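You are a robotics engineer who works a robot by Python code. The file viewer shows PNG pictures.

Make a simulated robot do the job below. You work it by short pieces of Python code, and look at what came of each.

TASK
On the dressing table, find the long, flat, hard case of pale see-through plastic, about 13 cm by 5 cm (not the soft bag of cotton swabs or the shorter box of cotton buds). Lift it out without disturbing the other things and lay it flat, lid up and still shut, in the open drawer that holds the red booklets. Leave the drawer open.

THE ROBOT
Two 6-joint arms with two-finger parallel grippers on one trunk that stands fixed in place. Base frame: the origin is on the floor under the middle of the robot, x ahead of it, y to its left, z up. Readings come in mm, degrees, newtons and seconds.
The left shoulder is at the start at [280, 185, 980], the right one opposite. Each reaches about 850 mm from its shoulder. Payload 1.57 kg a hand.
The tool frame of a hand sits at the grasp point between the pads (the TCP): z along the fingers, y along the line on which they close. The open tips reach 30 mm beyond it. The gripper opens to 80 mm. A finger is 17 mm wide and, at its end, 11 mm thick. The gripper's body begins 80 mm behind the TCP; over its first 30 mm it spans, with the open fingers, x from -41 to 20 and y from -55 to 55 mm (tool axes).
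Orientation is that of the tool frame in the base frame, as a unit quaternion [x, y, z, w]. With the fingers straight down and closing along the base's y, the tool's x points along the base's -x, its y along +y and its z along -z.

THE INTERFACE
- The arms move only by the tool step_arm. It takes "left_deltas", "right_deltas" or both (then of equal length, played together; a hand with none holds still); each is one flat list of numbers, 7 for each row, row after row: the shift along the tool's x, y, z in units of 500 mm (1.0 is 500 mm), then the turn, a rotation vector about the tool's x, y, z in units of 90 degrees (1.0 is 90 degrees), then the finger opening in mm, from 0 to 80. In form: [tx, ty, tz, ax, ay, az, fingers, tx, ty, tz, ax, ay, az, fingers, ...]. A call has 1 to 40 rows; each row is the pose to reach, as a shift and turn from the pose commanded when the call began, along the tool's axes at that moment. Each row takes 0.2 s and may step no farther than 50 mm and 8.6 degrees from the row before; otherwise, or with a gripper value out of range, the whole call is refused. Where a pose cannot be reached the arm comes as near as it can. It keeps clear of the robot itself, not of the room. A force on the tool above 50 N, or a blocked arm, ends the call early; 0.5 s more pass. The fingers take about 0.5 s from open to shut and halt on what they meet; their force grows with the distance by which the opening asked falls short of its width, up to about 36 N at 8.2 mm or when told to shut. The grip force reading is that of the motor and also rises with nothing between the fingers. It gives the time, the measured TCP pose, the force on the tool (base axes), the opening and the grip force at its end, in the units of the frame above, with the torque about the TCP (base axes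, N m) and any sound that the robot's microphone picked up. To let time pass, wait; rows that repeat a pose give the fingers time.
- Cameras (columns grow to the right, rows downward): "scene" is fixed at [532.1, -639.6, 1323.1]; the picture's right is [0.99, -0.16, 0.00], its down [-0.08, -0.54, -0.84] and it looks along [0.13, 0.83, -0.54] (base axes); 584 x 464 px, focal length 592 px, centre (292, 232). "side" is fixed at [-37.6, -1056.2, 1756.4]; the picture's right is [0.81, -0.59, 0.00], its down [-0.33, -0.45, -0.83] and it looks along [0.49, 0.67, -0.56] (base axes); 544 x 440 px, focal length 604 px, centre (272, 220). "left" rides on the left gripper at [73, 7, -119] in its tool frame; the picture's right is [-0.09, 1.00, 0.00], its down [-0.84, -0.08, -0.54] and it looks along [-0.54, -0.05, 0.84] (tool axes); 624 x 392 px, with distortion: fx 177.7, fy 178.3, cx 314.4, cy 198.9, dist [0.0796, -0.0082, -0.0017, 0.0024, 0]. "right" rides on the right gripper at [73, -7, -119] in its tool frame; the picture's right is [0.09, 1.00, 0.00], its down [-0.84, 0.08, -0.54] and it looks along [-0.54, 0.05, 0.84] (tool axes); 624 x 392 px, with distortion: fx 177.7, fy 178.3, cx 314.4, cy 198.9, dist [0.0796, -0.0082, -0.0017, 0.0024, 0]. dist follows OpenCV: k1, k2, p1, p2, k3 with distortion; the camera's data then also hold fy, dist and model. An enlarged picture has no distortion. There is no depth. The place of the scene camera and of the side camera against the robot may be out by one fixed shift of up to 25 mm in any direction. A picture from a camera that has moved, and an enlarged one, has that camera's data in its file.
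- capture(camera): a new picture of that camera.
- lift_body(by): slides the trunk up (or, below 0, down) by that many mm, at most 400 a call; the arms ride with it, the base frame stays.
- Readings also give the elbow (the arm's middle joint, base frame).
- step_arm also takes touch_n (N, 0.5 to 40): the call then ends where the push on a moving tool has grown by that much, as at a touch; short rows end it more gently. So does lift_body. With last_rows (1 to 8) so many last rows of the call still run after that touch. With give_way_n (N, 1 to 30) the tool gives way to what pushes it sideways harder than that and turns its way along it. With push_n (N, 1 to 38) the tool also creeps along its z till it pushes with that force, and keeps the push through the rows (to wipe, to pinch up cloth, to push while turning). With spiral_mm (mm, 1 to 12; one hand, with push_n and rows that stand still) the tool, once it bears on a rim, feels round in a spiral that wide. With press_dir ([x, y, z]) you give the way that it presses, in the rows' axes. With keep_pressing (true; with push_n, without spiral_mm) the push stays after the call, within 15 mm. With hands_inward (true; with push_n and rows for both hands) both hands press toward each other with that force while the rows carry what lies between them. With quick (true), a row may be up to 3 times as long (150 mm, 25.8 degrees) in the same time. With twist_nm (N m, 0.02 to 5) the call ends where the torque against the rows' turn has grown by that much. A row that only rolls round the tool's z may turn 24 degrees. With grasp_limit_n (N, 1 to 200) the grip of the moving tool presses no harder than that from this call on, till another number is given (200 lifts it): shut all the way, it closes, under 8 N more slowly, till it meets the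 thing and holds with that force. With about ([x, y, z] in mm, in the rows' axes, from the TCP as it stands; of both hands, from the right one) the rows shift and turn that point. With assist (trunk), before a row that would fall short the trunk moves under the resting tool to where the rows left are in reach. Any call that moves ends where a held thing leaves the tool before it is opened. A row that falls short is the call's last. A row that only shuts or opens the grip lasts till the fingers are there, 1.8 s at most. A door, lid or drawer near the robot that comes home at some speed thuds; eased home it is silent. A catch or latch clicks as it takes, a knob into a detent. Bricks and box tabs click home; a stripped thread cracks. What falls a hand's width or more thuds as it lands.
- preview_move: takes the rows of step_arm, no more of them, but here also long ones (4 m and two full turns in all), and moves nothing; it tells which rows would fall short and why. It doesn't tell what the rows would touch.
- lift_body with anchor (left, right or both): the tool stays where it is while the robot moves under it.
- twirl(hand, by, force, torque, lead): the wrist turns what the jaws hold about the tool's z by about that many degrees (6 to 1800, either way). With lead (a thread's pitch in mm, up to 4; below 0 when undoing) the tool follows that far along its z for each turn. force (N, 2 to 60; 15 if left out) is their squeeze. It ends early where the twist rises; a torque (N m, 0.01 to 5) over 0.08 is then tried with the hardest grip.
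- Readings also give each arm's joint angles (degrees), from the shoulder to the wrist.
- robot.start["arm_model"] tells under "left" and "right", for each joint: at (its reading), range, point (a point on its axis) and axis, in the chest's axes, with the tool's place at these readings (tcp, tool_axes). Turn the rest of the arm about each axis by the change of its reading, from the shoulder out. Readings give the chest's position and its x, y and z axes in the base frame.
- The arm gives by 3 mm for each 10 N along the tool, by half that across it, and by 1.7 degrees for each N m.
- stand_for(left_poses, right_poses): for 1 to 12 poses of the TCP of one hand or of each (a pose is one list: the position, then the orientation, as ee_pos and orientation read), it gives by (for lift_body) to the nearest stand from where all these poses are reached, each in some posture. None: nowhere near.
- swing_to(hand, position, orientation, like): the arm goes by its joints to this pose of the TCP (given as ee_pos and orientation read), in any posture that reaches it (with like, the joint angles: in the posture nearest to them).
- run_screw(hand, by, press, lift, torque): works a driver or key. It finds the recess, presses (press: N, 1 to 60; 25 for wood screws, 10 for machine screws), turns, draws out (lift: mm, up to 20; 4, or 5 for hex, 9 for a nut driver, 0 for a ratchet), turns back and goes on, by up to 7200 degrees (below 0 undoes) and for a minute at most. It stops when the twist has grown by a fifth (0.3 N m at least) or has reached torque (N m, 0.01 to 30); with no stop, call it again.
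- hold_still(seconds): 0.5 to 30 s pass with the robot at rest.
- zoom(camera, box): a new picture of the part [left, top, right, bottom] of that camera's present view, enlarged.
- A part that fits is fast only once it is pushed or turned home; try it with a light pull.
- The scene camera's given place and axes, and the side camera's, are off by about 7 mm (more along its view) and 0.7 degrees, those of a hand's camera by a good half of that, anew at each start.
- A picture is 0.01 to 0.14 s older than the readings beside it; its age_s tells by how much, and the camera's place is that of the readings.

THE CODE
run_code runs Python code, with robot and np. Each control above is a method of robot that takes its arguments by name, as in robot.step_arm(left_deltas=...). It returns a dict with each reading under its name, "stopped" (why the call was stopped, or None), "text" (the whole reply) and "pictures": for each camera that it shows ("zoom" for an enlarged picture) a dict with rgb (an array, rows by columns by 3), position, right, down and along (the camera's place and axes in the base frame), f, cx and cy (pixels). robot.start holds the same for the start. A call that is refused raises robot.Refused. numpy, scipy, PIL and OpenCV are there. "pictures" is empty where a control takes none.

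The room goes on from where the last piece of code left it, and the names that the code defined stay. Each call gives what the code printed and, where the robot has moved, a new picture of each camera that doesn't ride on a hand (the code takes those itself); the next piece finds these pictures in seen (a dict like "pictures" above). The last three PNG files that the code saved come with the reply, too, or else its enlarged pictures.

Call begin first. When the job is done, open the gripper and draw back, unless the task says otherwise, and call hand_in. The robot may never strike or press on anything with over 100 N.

Request:
begin()

```text
The code runs in /workdir/runs/start0.
t: 0.0
left_ee_pos: [535.1, 291.1, 1060.7]
left_orientation: [0.0, 1.0, -0.001, 0.0]
left_force: [0.6, -0.3, -0.6]
left_moment: [0.02, 0.01, -0.01]
left_gripper_width: 79.8
left_grip_force: 0.2
left_joint angles: [22.6, -9.0, 0.0, 110.8, 0.0, 78.2, -22.6]
left_elbow: [264.7, 178.3, 1310.0]
right_ee_pos: [560.8, -295.4, 1059.6]
right_orientation: [0.0, 1.0, 0.0, -0.001]
right_force: [0.1, 1.0, 0.1]
right_moment: [0.02, 0.01, 0.02]
right_gripper_width: 80.0
right_grip_force: 0.1
right_joint angles: [21.5, -4.6, 0.0, 106.5, 0.0, 78.1, -21.5]
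right_elbow: [283.7, -186.8, 1308.3]
trunk travel left (down, up): [-575.0, 415.0]
chest position: [280.8, 0.5, 980.1]
chest axes: [[1.0, 0.0, -0.0001], [0.0, 1.0, 0.0], [0.0001, 0.0, 1.0]]
at 0 s; pictures: scene, side
```

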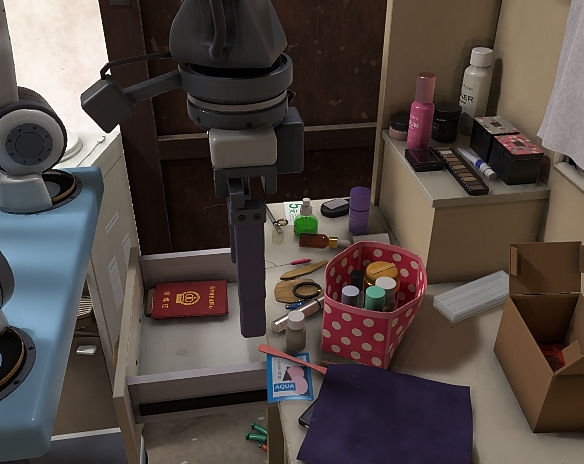

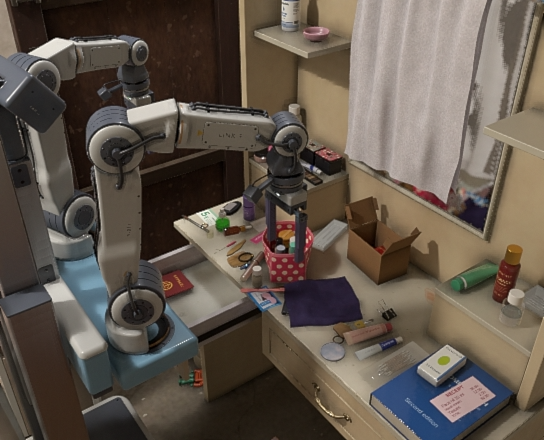

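```python
from PIL import Image
import json
def save(p,name,s=1):
    im=Image.fromarray(np.asarray(p['rgb']).astype(np.uint8))
    if s!=1: im=im.resize((int(im.width*s),int(im.height*s)),Image.LANCZOS)
    im.save(name)
print(robot.start.keys())
print(robot.start['arm_model'])
L=robot.capture(camera='left'); R=robot.capture(camera='right')
print(L.keys(), L['text'])
for k,v in L['pictures']['left'].items():
    if k!='rgb': print(k,v)
save(L['pictures']['left'],'l.png',2); save(R['pictures']['right'],'r.png',2)
z=robot.zoom(camera='scene',box=[400,220,584,366]); save(z['pictures']['zoom'],'z.png')
print({k:v for k,v in z['pictures']['zoom'].items() if k!='rgb'})
```

```text
dict_keys(['stopped', 'text', 't', 'left_ee_pos', 'left_orientation', 'left_force', 'left_moment', 'left_gripper_width', 'left_grip_force', 'left_joint angles', 'left_elbow', 'right_ee_pos', 'right_orientation', 'right_force', 'right_moment', 'right_gripper_width', 'right_grip_force', 'right_joint angles', 'right_elbow', 'trunk travel left (down, up)', 'chest position', 'chest axes', 'pictures', 'arm_model'])
{'left': {'at': [22.61, -8.97, 0.0, 110.83, 0.0, 78.15, -22.62], 'range': [[-112.0, 112.0], [-18.0, 155.0], [0.0, 0.0], [2.0, 147.0], [-164.0, 164.0], [-115.0, 115.0], [-172.0, 172.0]], 'point': [[-0.1, 185.0, -99.9], [-0.1, 185.0, 0.1], [-14.3, 179.1, 97.5], [-15.0, 178.8, 330.2], [75.9, 216.7, 345.8], [254.9, 291.2, 305.1], [254.9, 291.2, 235.1]], 'axis': [[-0.0001, 0.0, 1.0], [-0.3845, 0.9231, 0.0], [0.0, 0.0, 0.0], [-0.3845, 0.9231, 0.0], [-0.9034, -0.3763, 0.2054], [-0.3845, 0.9231, -0.0001], [0.0001, 0.0001, 1.0]], 'slides': [False, False, False, False, False, False, False], 'tcp': [254.9, 291.2, 80.1], 'tool_axes': [[-1.0, 0.0001, 0.0001], [0.0001, 1.0, -0.0001], [-0.0001, -0.0001, -1.0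]]}, 'right': {'at': [21.46, -4.63, 0.0, 106.52, -0.01, 78.11, -21.45], 'range': [[-112.0, 112.0], [-18.0, 155.0], [0.0, 0.0], [2.0, 147.0], [-164.0, 164.0], [-115.0, 115.0], [-172.0, 172.0]], 'point': [[-0.1, -185.0, -99.9], [-0.1, -185.0, 0.1], [-7.5, -182.1, 98.4], [8.2, -188.2, 330.5], [99.9, -224.3, 346.0], [280.3, -295.2, 305.2], [280.4, -295.2, 235.2]], 'axis': [[0.0001, 0.0, -1.0], [0.3658, 0.9307, 0.0], [0.0, 0.0, 0.0], [0.3658, 0.9307, 0.0], [0.9107, -0.358, -0.2059], [0.3658, 0.9307, -0.0001], [0.0002, -0.0001, -1.0]], 'slides': [False, False, False, False, False, False, False], 'tcp': [280.4, -295.3, 80.2], 'tool_axes': [[-1.0, 0.0001, -0.0002], [0.0001, 1.0, -0.0001], [0.0002, -0.0001, -1.0]]}}
dict_keys(['stopped', 'text', 'taken', 'pictures']) taken
position [ 460.5  298.9 1177.9]
right [ 0.0928  0.9956 -0.0018]
down [ 0.8369 -0.077   0.5419]
along [ 0.5395 -0.0517 -0.8404]
f 177.7
cx 314.4
cy 198.9
fy 178.3
dist [ 0.0796 -0.0082 -0.0017  0.0024  0.    ]
model radial
age_s 0.018
{'position': array([ 532.1, -639.6, 1323.1]), 'right': array([ 0.9877, -0.1563,  0.    ]), 'down': array([-0.0848, -0.536 , -0.84  ]), 'along': array([ 0.1313,  0.8296, -0.5427]), 'f': 1878.5, 'cx': -342.8, 'cy': 38.4, 'age_s': 0.018}
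at 0 s; pictures: l.png, r.png, z.png
```

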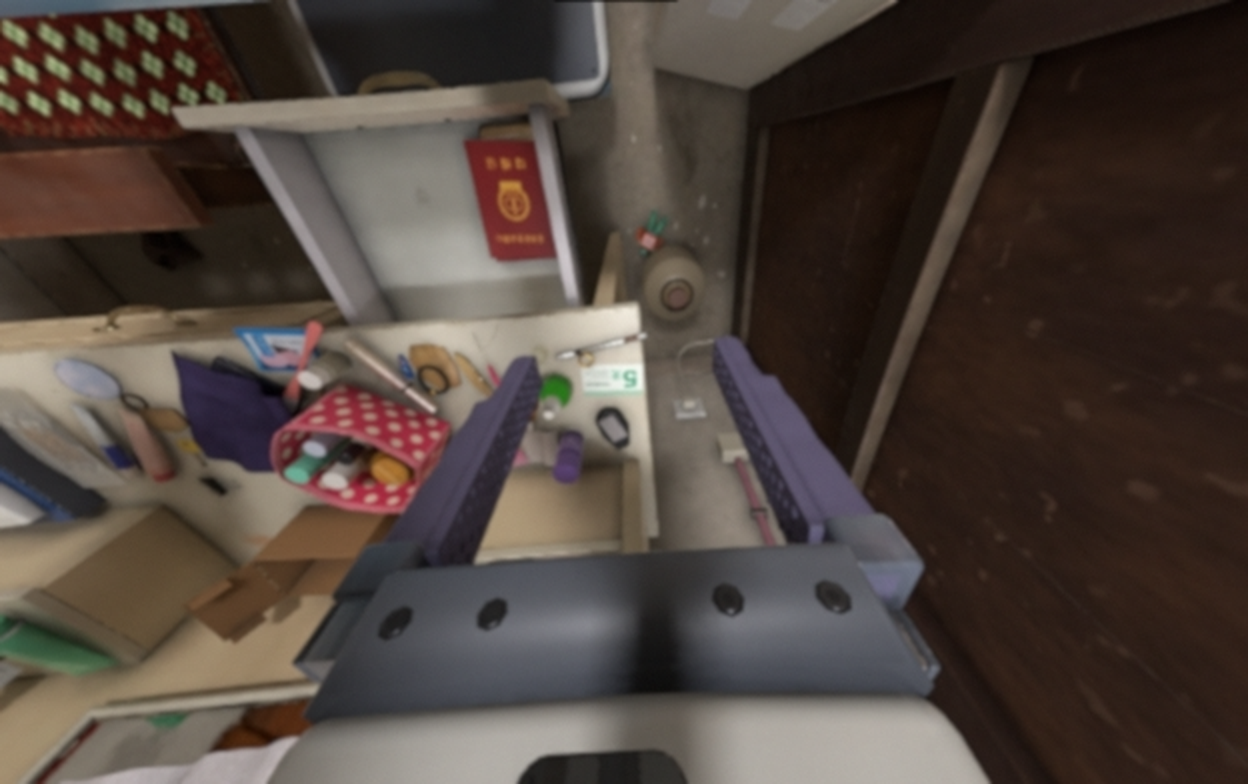

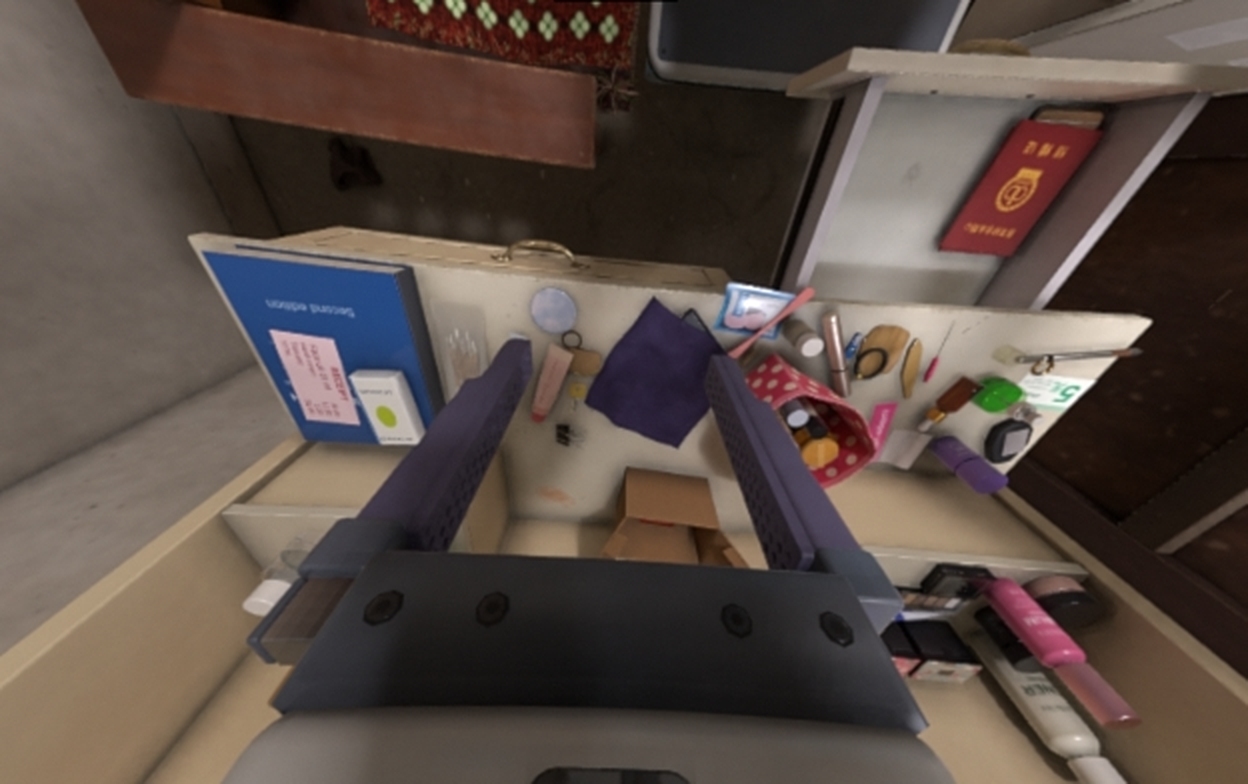

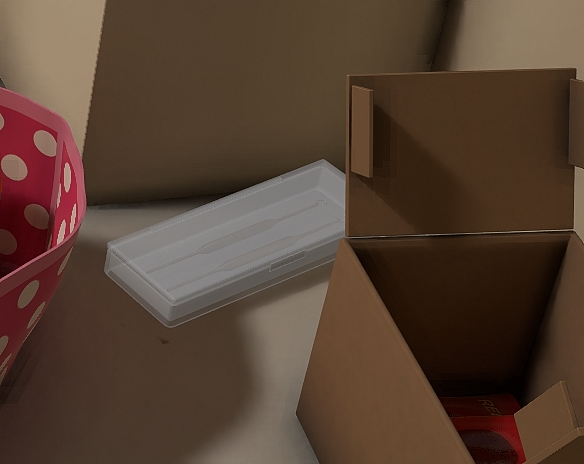

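```python
zs=robot.zoom(camera='side',box=[270,180,420,300])['pictures']['zoom']; save(zs,'z1.png',2)
zs2=robot.zoom(camera='side',box=[300,280,520,440])['pictures']['zoom']; save(zs2,'z2.png',2)
zs3=robot.zoom(camera='scene',box=[110,170,430,424])['pictures']['zoom']; save(zs3,'z3.png',2)
zc=z['pictures']['zoom']
for q in (zs,zs2,zs3): print(q['rgb'].shape,{k:v for k,v in q.items() if k!='rgb'})
```

```text
(440, 544, 3) {'position': array([  -37.6, -1056.2,  1756.4]), 'right': array([ 0.8109, -0.5851,  0.    ]), 'down': array([-0.3253, -0.4508, -0.8313]), 'along': array([ 0.4864,  0.6741, -0.5559]), 'f': 2192.1, 'cx': 7.3, 'cy': 147.5, 'age_s': 0.039}
(440, 544, 3) {'position': array([  -37.6, -1056.2,  1756.4]), 'right': array([ 0.8109, -0.5851,  0.    ]), 'down': array([-0.3253, -0.4508, -0.8313]), 'along': array([ 0.4864,  0.6741, -0.5559]), 'f': 1494.6, 'cx': -69.2, 'cy': -104.0, 'age_s': 0.039}
(464, 584, 3) {'position': array([ 532.1, -639.6, 1323.1]), 'right': array([ 0.9877, -0.1563,  0.    ]), 'down': array([-0.0848, -0.536 , -0.84  ]), 'along': array([ 0.1313,  0.8296, -0.5427]), 'f': 1080.1, 'cx': 332.1, 'cy': 113.4, 'age_s': 0.018}
at 0 s; pictures: z1.png, z2.png, z3.png
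```

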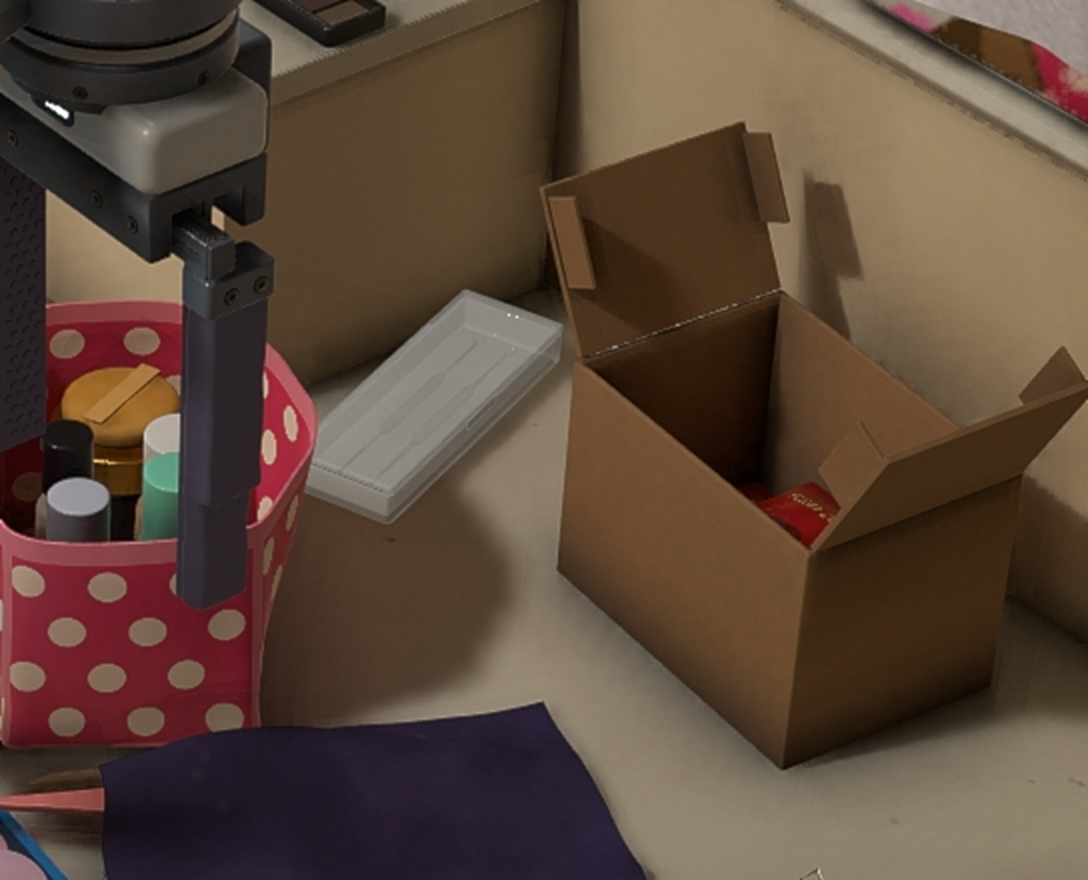

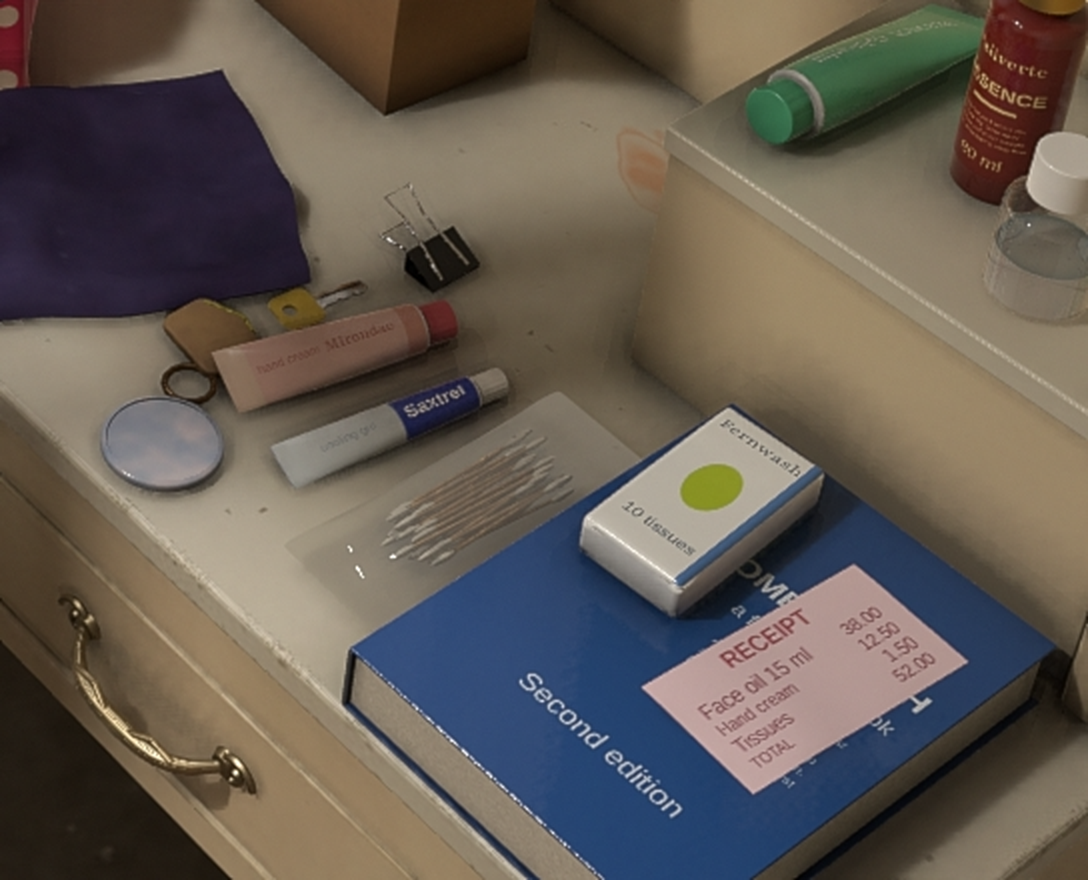

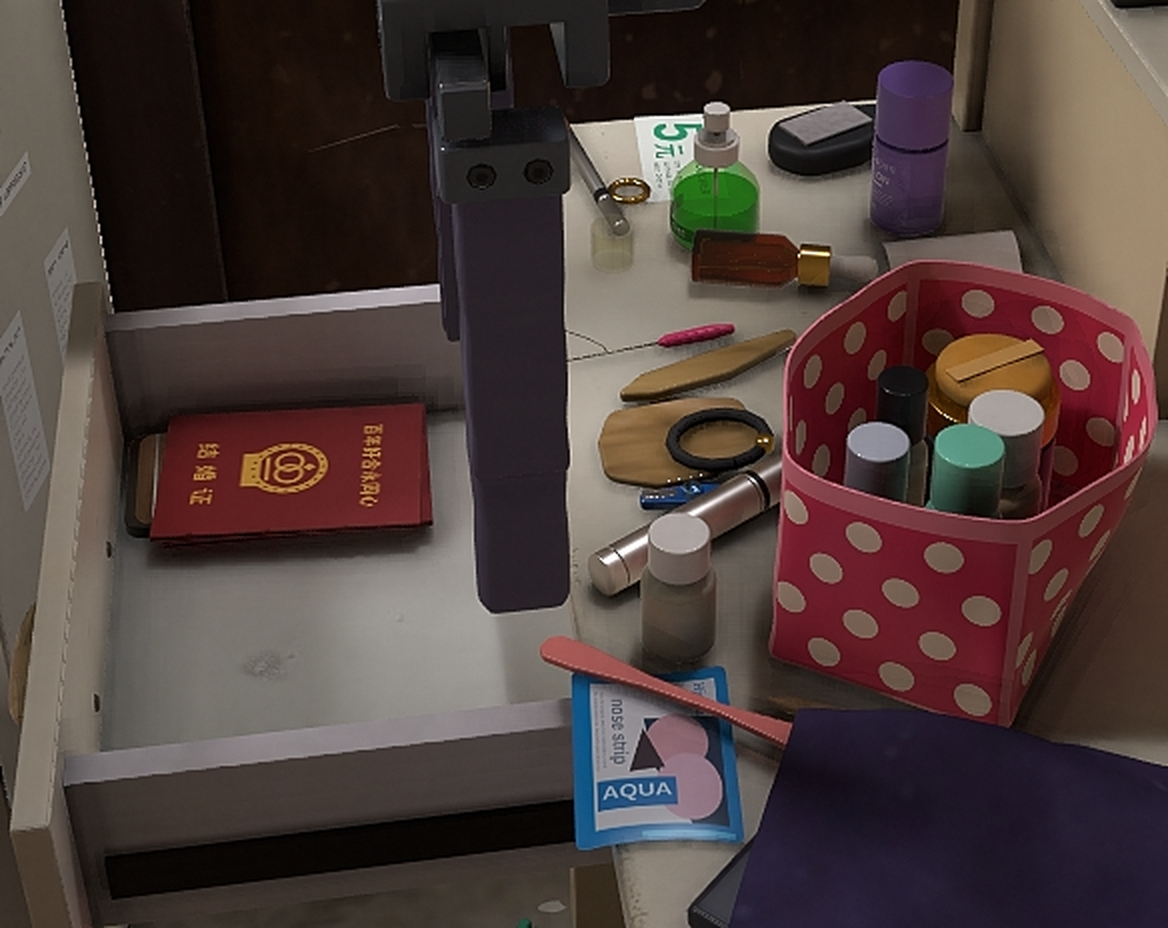

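```python
import cv2
def ray(p,u,v):
    if 'dist' in p and p['dist'] is not None:
        K=np.array([[p['f'],0,p['cx']],[0,p.get('fy',p['f']),p['cy']],[0,0,1]])
        x,y=cv2.undistortPointsIter(np.array([[[u,v]]],float),K,np.array(p['dist'],float),None,None,(3,100,1e-9))[0,0]
    else:
        x,y=(u-p['cx'])/p['f'],(v-p['cy'])/p['f']
    d=np.array(p['along'])+x*np.array(p['right'])+y*np.array(p['down'])
    return np.array(p['position'],float),d/np.linalg.norm(d)
def tri(*obs):
    A=np.zeros((3,3));b=np.zeros(3);rs=[ray(*o) for o in obs]
    for o,d in rs:
        M=np.eye(3)-np.outer(d,d);A+=M;b+=M@o
    X=np.linalg.solve(A,b)
    return X.round(1),[round(float(np.linalg.norm(np.cross(X-o,d))),1) for o,d in rs]
def onz(p,u,v,z):
    o,d=ray(p,u,v);return (o+d*(z-o[2])/d[2]).round(1)
def proj(p,X):
    X=np.asarray(X,float)-p['position'];x,y,zz=X@p['right'],X@p['down'],X@p['along']
    x/=zz;y/=zz
    if 'dist' in p:
        k1,k2,p1,p2,k3=p['dist'];r=x*x+y*y;s=1+k1*r+k2*r*r+k3*r**3
        x,y=x*s+2*p1*x*y+p2*(r+2*x*x),y*s+p1*(r+2*y*y)+2*p2*x*y
    return np.array([p['cx']+p['f']*x,p['cy']+p.get('fy',p['f'])*y])
print('B top',tri((zc,170,304),(zs,389/2,490/2)))
print('B bot',tri((zc,168,327),(zs,387/2,523/2)))
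print('D top',tri((zc,324,160),(zs,467/2,291/2)))
print('box near-left bottom',tri((zc,297,413),(zs,558/2,569/2)))
print('box rim',tri((zc,342,238),(zs,577/2,361/2)))
print('box rim2',tri((zc,577,231),(zs,781/2,291/2)))
print('flap top1',tri((zc,347,74),(zs,541/2,188/2)))
print('flap top2',tri((zc,575,69),(zs,744/2,123/2)))
S0=robot.start['pictures']['scene'];D0=robot.start['pictures']['side']
Lp=L['pictures']['left'];Rp=R['pictures']['right']
print('booklet', tri((zs3,432/2,522/2),(Lp,490/2,258/2),(Rp,940/2,249/2)))
print('booklet2', tri((zs3,150/2,537/2),(Lp,466/2,141/2),(Rp,1021/2,120/2)))
print('spot', tri((zs3,265/2,663/2),(Lp,422/2,196/2),(Rp,912/2,172/2)))
print('tbl corner', tri((Lp,638/2,303/2),(Rp,1151/2,318/2),(D0,174,221)))
```

```text
B top (array([842.3, -73.1, 793.9]), [1.7, 1.7])
B bot (array([846.8, -67.6, 774.4]), [2.5, 2.5])
D top (array([947.2,   4.6, 800.3]), [2.2, 2.2])
box near-left bottom (array([ 878.7, -126.9,  775.3]), [2.7, 2.7])
box rim (array([ 873. , -134.4,  874.4]), [2.0, 2.0])
box rim2 (array([ 960.1, -147.1,  877. ]), [1.9, 1.9])
flap top1 (array([ 876.4, -106.4,  930.7]), [1.4, 1.4])
flap top2 (array([ 953.4, -127.3,  939.5]), [0.7, 0.7])
booklet (array([549. , 105. , 680.2]), [8.3, 2.4, 9.5])
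booklet2 (array([426.7, 116.3, 676.6]), [11.0, 3.7, 10.3])
spot (array([474.6,  39.5, 665.6]), [10.5, 3.4, 10.9])
tbl corner (array([595.9, 298. , 763.3]), [1.6, 9.7, 10.6])
at 0 s; pictures: none, as the robot has not moved
```

```python
g1=robot.zoom(camera='scene',box=[40,0,480,350])['pictures']['zoom']; save(g1,'z1.png',2)
g2=robot.zoom(camera='side',box=[190,90,430,284])['pictures']['zoom']; save(g2,'z2.png',2)
g3=robot.zoom(camera='scene',box=[330,20,584,222])['pictures']['zoom']; save(g3,'z3.png',2)
```

```text
at 0 s; pictures: z1.png, z2.png, z3.png
```

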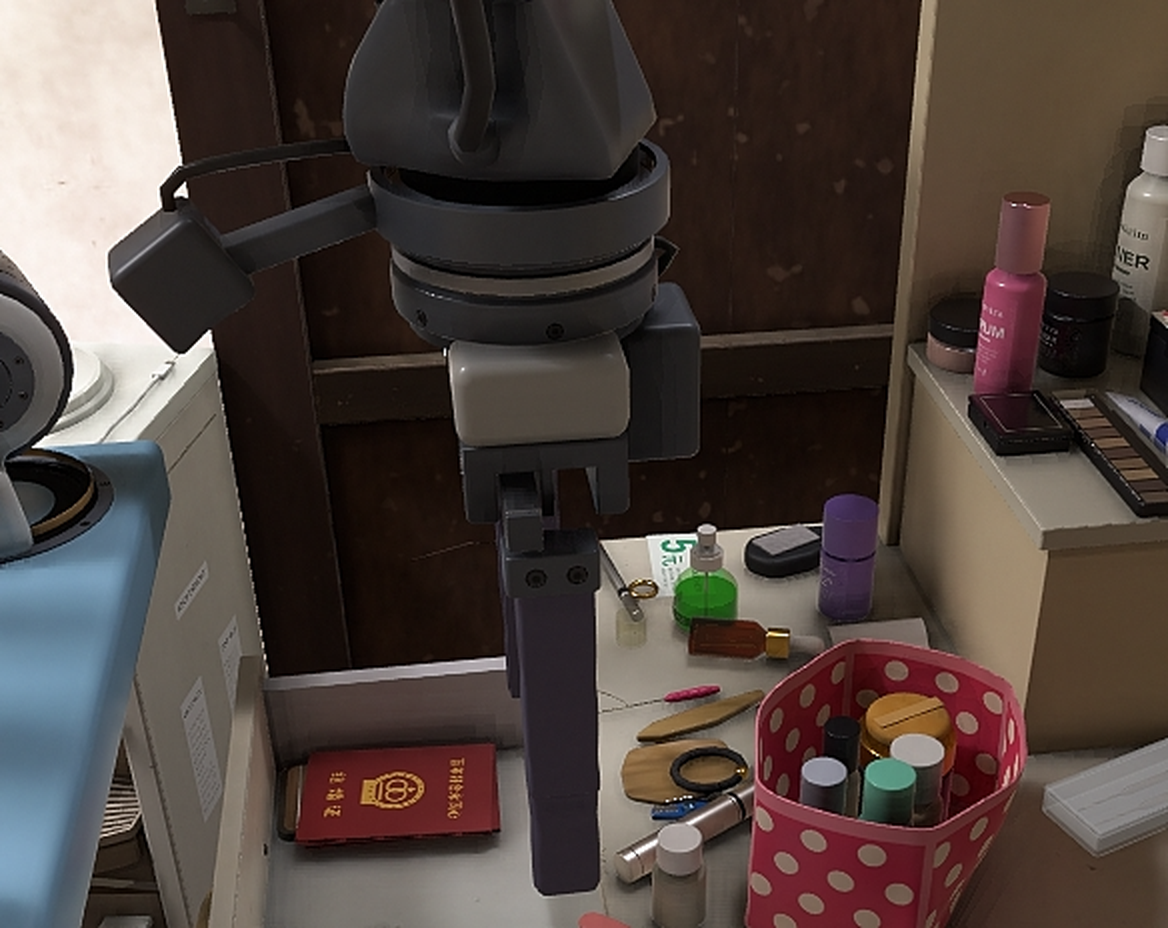

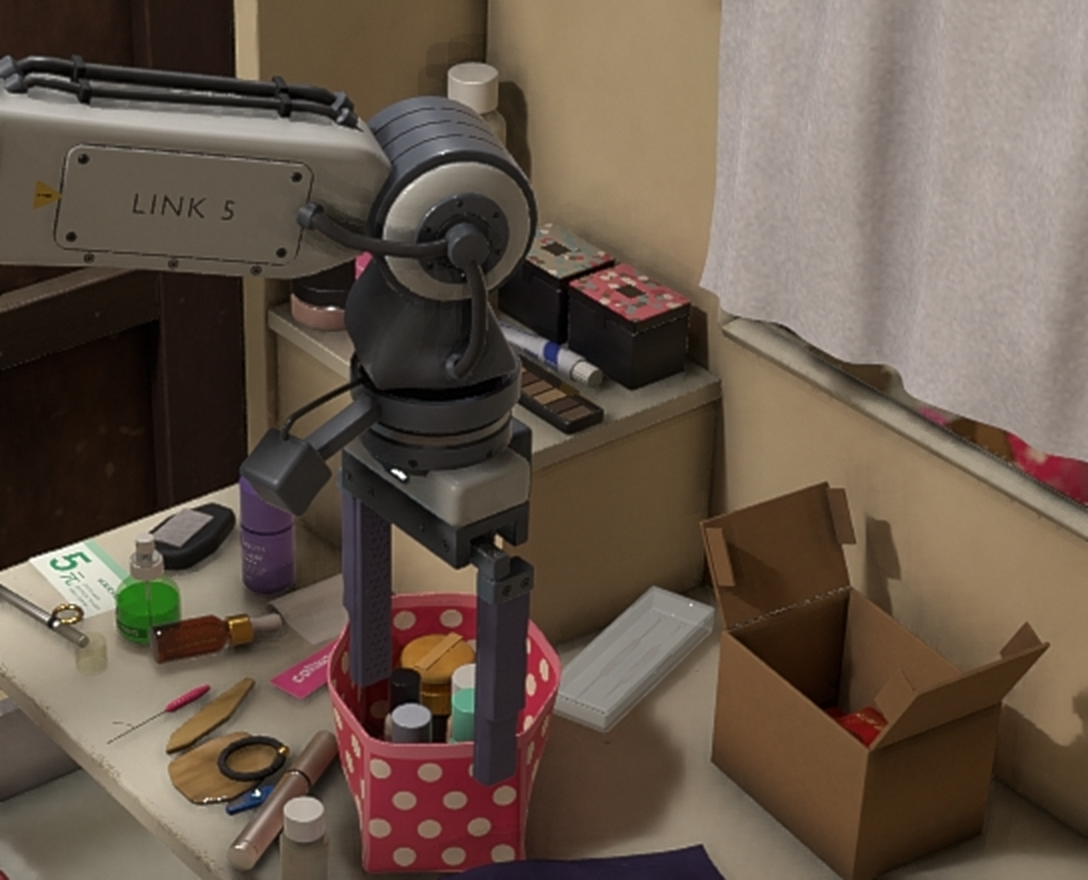

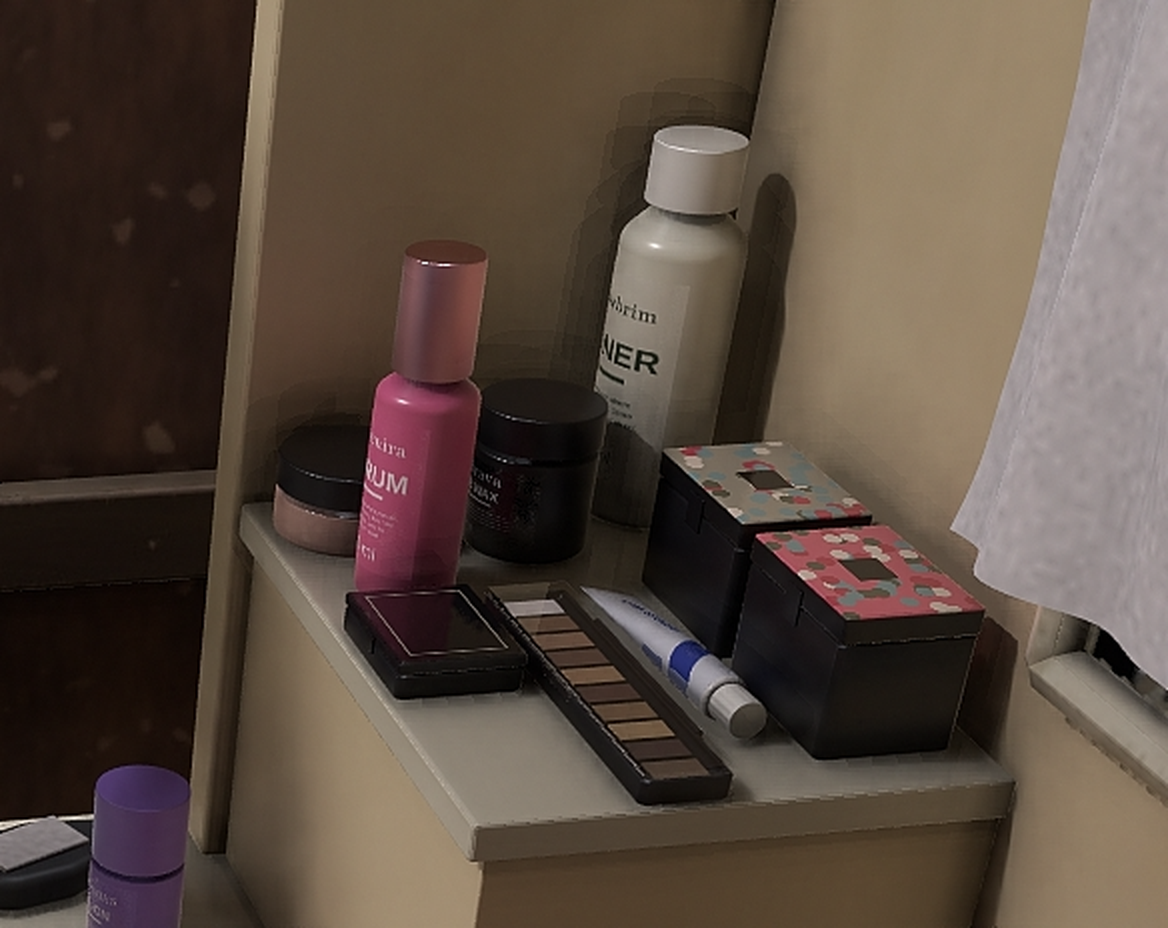

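```python
print('cab back top corner',tri((g3,1015/2,778/2),(g2,721/2,378/2)))
c=tri((g3,1015/2,778/2),(g2,721/2,378/2))[0]
print('cab front top corner',onz(g3,472/2,827/2,c[2]), 'far',onz(g3,241/2,506/2,c[2]))
print('far front corner',tri((g3,241/2,506/2),(g2,270/2,312/2)))
print('curtain corner',tri((g3,951/2,527/2),(g2,701/2,286/2)))
print('pink box corner',tri((g3,985/2,612/2),(g2,690/2,303/2)))
print('cab base', onz(zc,87,207,774), onz(zs,548/2,287/2,774))
# bag rim
print('bag near corners',tri((zs3,1025/2,532/2),(zs,240/2,541/2)), tri((zs3,783/2,466/2),(g2,365/2,748/2)))
for uv in [(1155,420),(1135,318),(1020,277),(920,262),(830,305),(790,350),(1100,490)]:
    print(uv,onz(zs3,uv[0]/2,uv[1]/2,862))
print('case top corners', [onz(zc,*uv,795) for uv in [(107,243),(170,304),(324,160)]], [onz(zs,uv[0]/2,uv[1]/2,795) for uv in [(389,490),(467,291),(563,325)]])
from scipy.spatial.transform import Rotation as Rot
def ori(yaw,tilt=0):
    # fingers down, yaw about base z, tilt>0: fingers point forward (along the yawed x)
    return Rot.from_euler('z',yaw,degrees=True)*Rot.from_euler('y',-tilt,degrees=True)*Rot.from_quat([0,1,0,0])
for hand in ['left','right']:
  for t in [0,15,30]:
    ps=[[885,-40,803]+list(ori(25,t).as_quat()),[885,-40,1000]+list(ori(25,t).as_quat())]
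    print(hand,t,robot.stand_for(**{hand+'_poses':ps})['text'])
```

```text
cab back top corner (array([989.2,   3.1, 935.5]), [0.2, 0.2])
cab front top corner [8.207e+02 7.000e-01 9.355e+02] far [820.7 234.7 935.5]
far front corner (array([825.2, 250.6, 926.8]), [1.7, 1.7])
curtain corner (array([ 911.7,  -54.9, 1045.9]), [0.2, 0.2])
pink box corner (array([983.3,  28.9, 977.7]), [0.2, 0.2])
cab base [842.7  22.9 774. ] [1000.2   13.7  774. ]
bag near corners (array([ 737.7, -114.1,  842.3]), [2.4, 2.4]) (array([661.6, -79.6, 852.1]), [2.8, 2.8])
(1155, 420) [791.9 -82.7 862. ]
(1135, 318) [805.6 -23.2 862. ]
(1020, 277) [771.6   9.5 862. ]
(920, 262) [736.7  25.3 862. ]
(830, 305) [696.3   2.6 862. ]
(790, 350) [675.7 -22.9 862. ]
(1100, 490) [ 761.  -115.8  862. ]
case top corners [array([830.7, -28.6, 795. ]), array([842.6, -71.8, 795. ]), array([953.5,  14.4, 795. ])] [array([840. , -76.6, 795. ]), array([950.2,   7.4, 795. ]), array([964.9, -32.8, 795. ])]
left 0 by: None
left 15 by: None
left 30 by: 100.0
right 0 by: None
right 15 by: 100.0
right 30 by: 100.0
at 0 s; pictures: scene, side
```

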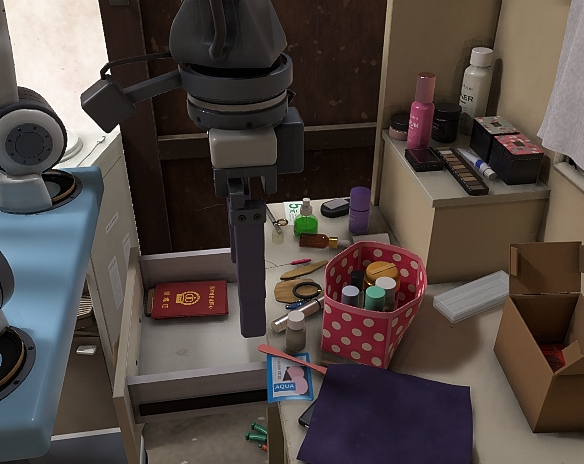

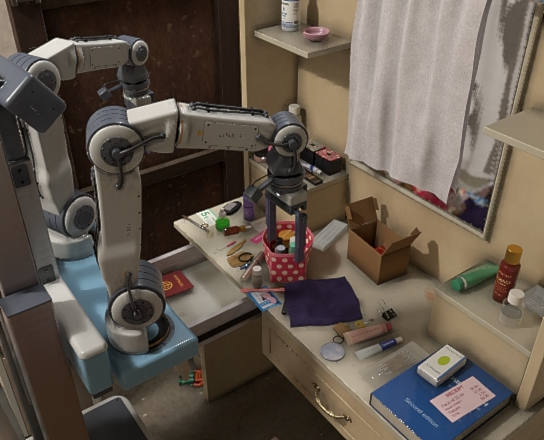

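```python
from scipy.spatial.transform import Slerp
st=dict(robot.start)
def upd(r):
    global st
    st.update({k:v for k,v in r.items() if k!='pictures'})
    return r
def pose(h): return np.array(st[h+'_ee_pos'],float),Rot.from_quat(st[h+'_orientation'])
def rows(h,wps,grip,step=25,astep=5):
    p0,R0=pose(h);out=[];p,Rr=p0,R0
    for (p1,R1) in wps:
        p1=np.array(p1,float)
        n=max(1,int(np.ceil(np.linalg.norm(p1-p)/step)),int(np.ceil(np.degrees((Rr.inv()*R1).magnitude())/astep)))
        sl=Slerp([0,1],Rot.concatenate([Rr,R1]))
        for i in range(1,n+1):
            s=i/n;pp=p+(p1-p)*s;RR=sl(s)
            out+=list(R0.inv().apply(pp-p0)/500)+list((R0.inv()*RR).as_rotvec(degrees=True)/90)+[grip]
        p,Rr=p1,R1
    return [float(x) for x in out]
def show(r,h):
    print('stopped',r['stopped'],'t',r['t'],'pos',r[h+'_ee_pos'],'q',r[h+'_orientation'],'F',r[h+'_force'],'M',r[h+'_moment'],'w',r[h+'_gripper_width'],'gf',r[h+'_grip_force'],'J',r[h+'_joint angles'],'chest',r['chest position'])
    for l in r['text'].split('\n'):
        if 'sound' in l or 'short' in l or 'stop' in l: print('  >>',l)
def go(h,wps,grip,step=25,astep=5,**kw):
    r=upd(robot.step_arm(**{h+'_deltas':rows(h,wps,grip,step,astep)},**kw));show(r,h);return r
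def pv(h,wps,grip=80,step=45,astep=8):
    print(robot.preview_move(**{h+'_deltas':rows(h,wps,grip,step,astep)})['text'])
AM=robot.start['arm_model']
def fk(h,q,chest):
    m=AM[h];T=np.eye(4);pts=[]
    for i in range(7):
        pts.append(T[:3,:3]@np.array(m['point'][i])+T[:3,3]+chest)
        a=np.array(m['axis'][i])
        if np.linalg.norm(a)<.5: continue
        Rm=Rot.from_rotvec(a/np.linalg.norm(a)*np.radians(q[i]-m['at'][i])).as_matrix();P=np.array(m['point'][i])
        Ti=np.eye(4);Ti[:3,:3]=Rm;Ti[:3,3]=P-Rm@P;T=T@Ti
    return T[:3,:3]@np.array(m['tcp'])+T[:3,3]+chest,Rot.from_matrix(T[:3,:3]@np.array(m['tool_axes']).T),np.array(pts)
from scipy.optimize import least_squares
def ik(h,p,Rr,chest,q0):
    idx=[0,1,3,4,5,6];rg=np.array(AM[h]['range'])[idx]
    def f(x):
        q=np.zeros(7);q[idx]=x;pp,RR,_=fk(h,q,chest)
        return np.r_[pp-p,3*(RR.inv()*Rr).as_rotvec(degrees=True)]
    s=least_squares(f,np.clip(np.array(q0,float)[idx],rg[:,0]+.1,rg[:,1]-.1),bounds=(rg[:,0],rg[:,1]))
    q=np.zeros(7);q[idx]=s.x
    return q.round(1),round(float(np.linalg.norm(s.fun)),1)
ch=np.array(st['chest position'])
for t in [10,15,20,25,30]:
    for dz in [0,100]:
        print(t,dz,ik('right',np.array([870,-45,803.]),ori(25,t),ch+[0,0,dz],st['right_joint angles']))
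pv('right',[([740,-110,1050],ori(15,30))])
```

```text
10 0 (array([-12.5,  56.6,   0. ,  61.7,   2.7,  52. , -14. ]), 0.0)
10 100 (array([-12.5,  66.9,   0. ,  61.2,   3.2,  42.2, -14.7]), 0.0)
15 0 (array([-12.1,  53.2,   0. ,  69.6,   4.9,  42.7, -16.1]), 0.0)
15 100 (array([-12.1,  64. ,   0. ,  68.9,   6.1,  32.7, -17.7]), 0.0)
20 0 (array([-11.6,  50.6,   0. ,  76.4,   8.2,  33.8, -19.4]), 0.0)
20 100 (array([-11.6,  61.8,   0. ,  75.4,  11.3,  23.7, -23. ]), 0.0)
25 0 (array([-11.2,  48.5,   0. ,  82.5,  13.7,  25.3, -25. ]), 0.0)
25 100 (array([-11.2,  60.3,   0. ,  81. ,  22.3,  15.4, -34.2]), 0.0)
30 0 (array([-10.7,  47. ,   0. ,  87.9,  24.5,  17.4, -35.9]), 0.0)
30 100 (array([-10.7,  59.4,   0. ,  85.9,  52.4,   9. , -64.6]), 0.0)
every row is in reach
at 0 s; pictures: scene, side
```

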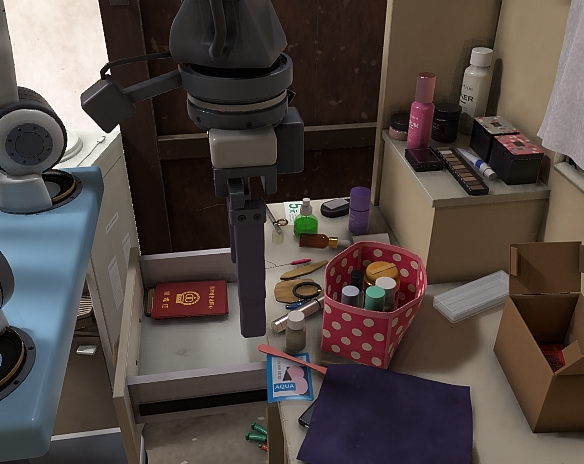

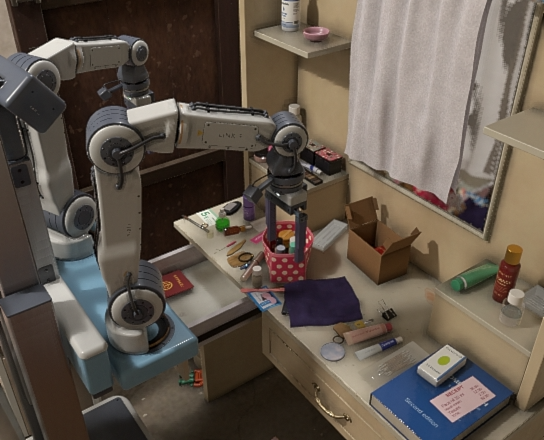

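```python
r=go('right',[([750,-110,1030],ori(10,12))],80)
v1=robot.capture(camera='right')['pictures']['right'];save(v1,'r.png',2)
v1z=robot.zoom(camera='right',box=[230,100,430,226])['pictures']['zoom'];save(v1z,'z1.png',2)
```

```text
stopped None t 2.8 pos [750.5, -110.8, 1029.6] q [-0.087, 0.991, 0.008, 0.103] F [-0.3, -0.3, -0.2] M [-0.01, 0.01, 0.01] w 80.0 gf 0.2 J [-9.1, 18.5, 0.0, 84.3, 0.1, 65.4, -1.0] chest [280.8, 0.5, 980.1]
at 3 s; pictures: scene, side, r.png, z1.png
```

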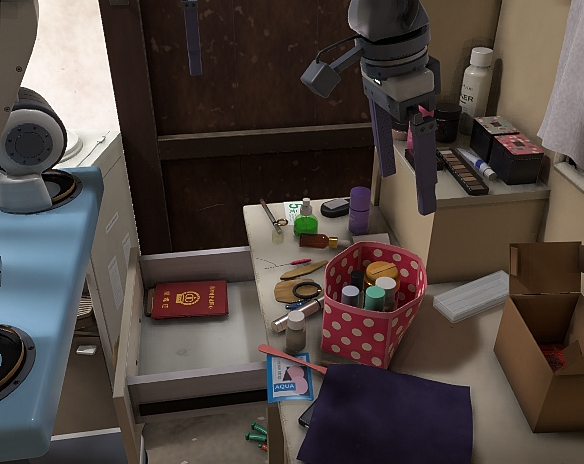

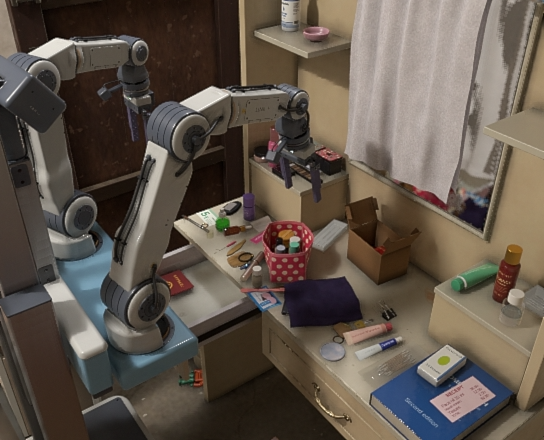

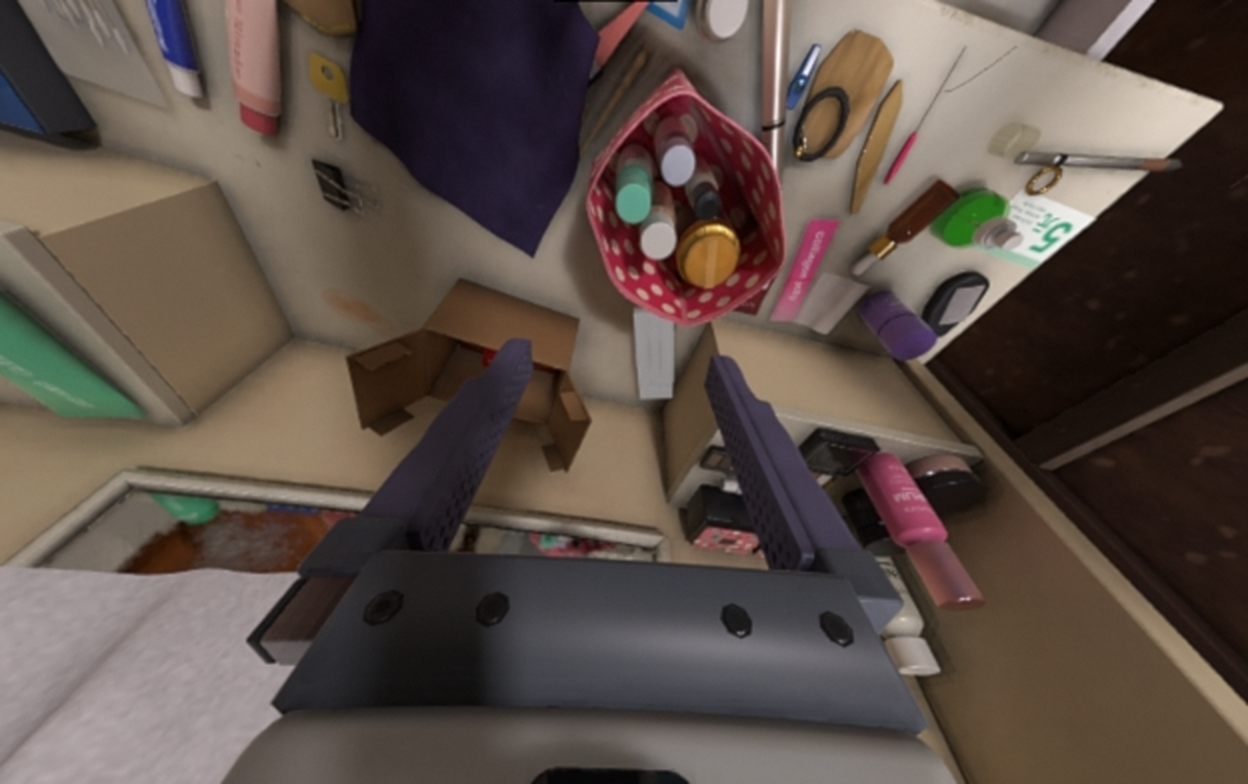

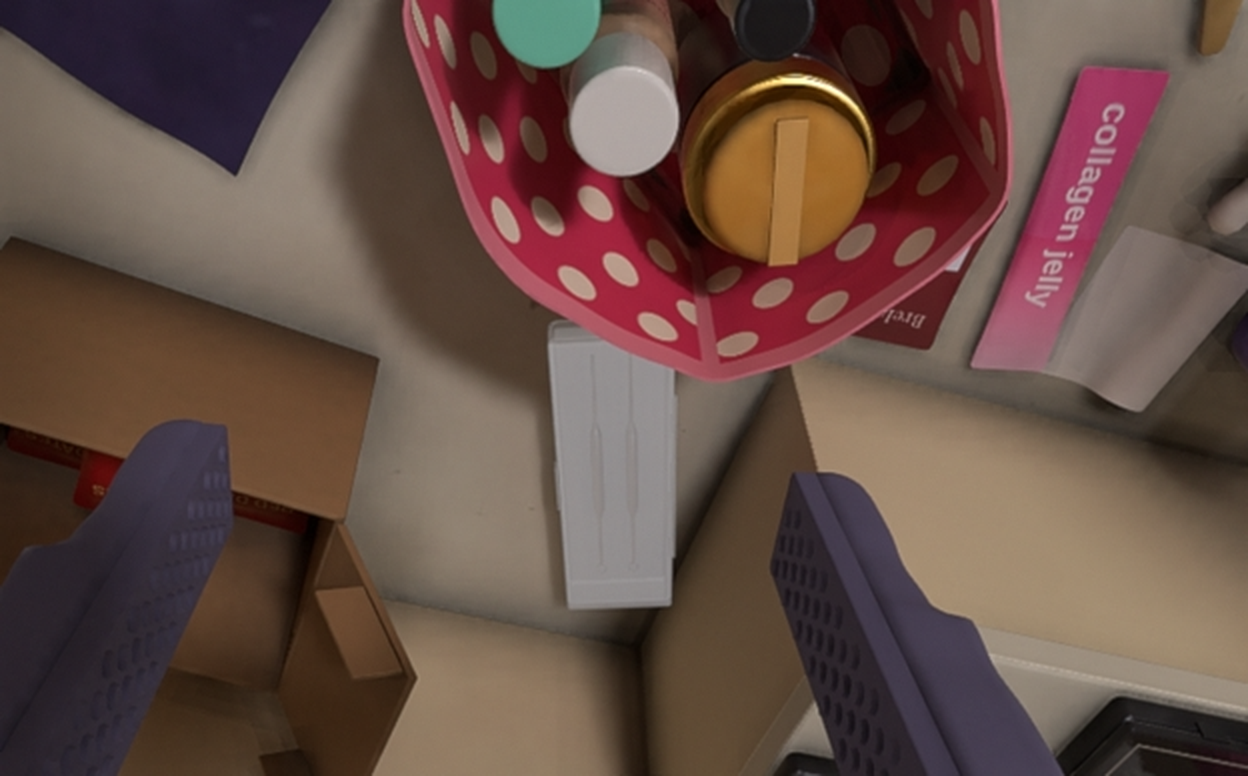

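```python
r=go('right',[([830,-80,1000],ori(18,10))],80)
v2=robot.capture(camera='right')['pictures']['right'];save(v2,'r.png',2)
v2z=robot.zoom(camera='right',box=[220,60,420,186])['pictures']['zoom'];save(v2z,'z1.png',2)
v2w=robot.zoom(camera='right',box=[160,60,480,262])['pictures']['zoom'];save(v2w,'z2.png',2)
```

```text
stopped None t 4.1 pos [829.1, -78.3, 1002.6] q [-0.154, 0.984, 0.015, 0.088] F [-0.5, -0.1, 0.0] M [0.01, 0.01, 0.0] w 80.0 gf 0.0 J [-10.4, 37.0, 0.0, 59.3, 1.4, 73.6, -7.7] chest [280.6, 0.5, 980.1]
at 4 s; pictures: scene, side, r.png, z1.png, z2.png
```

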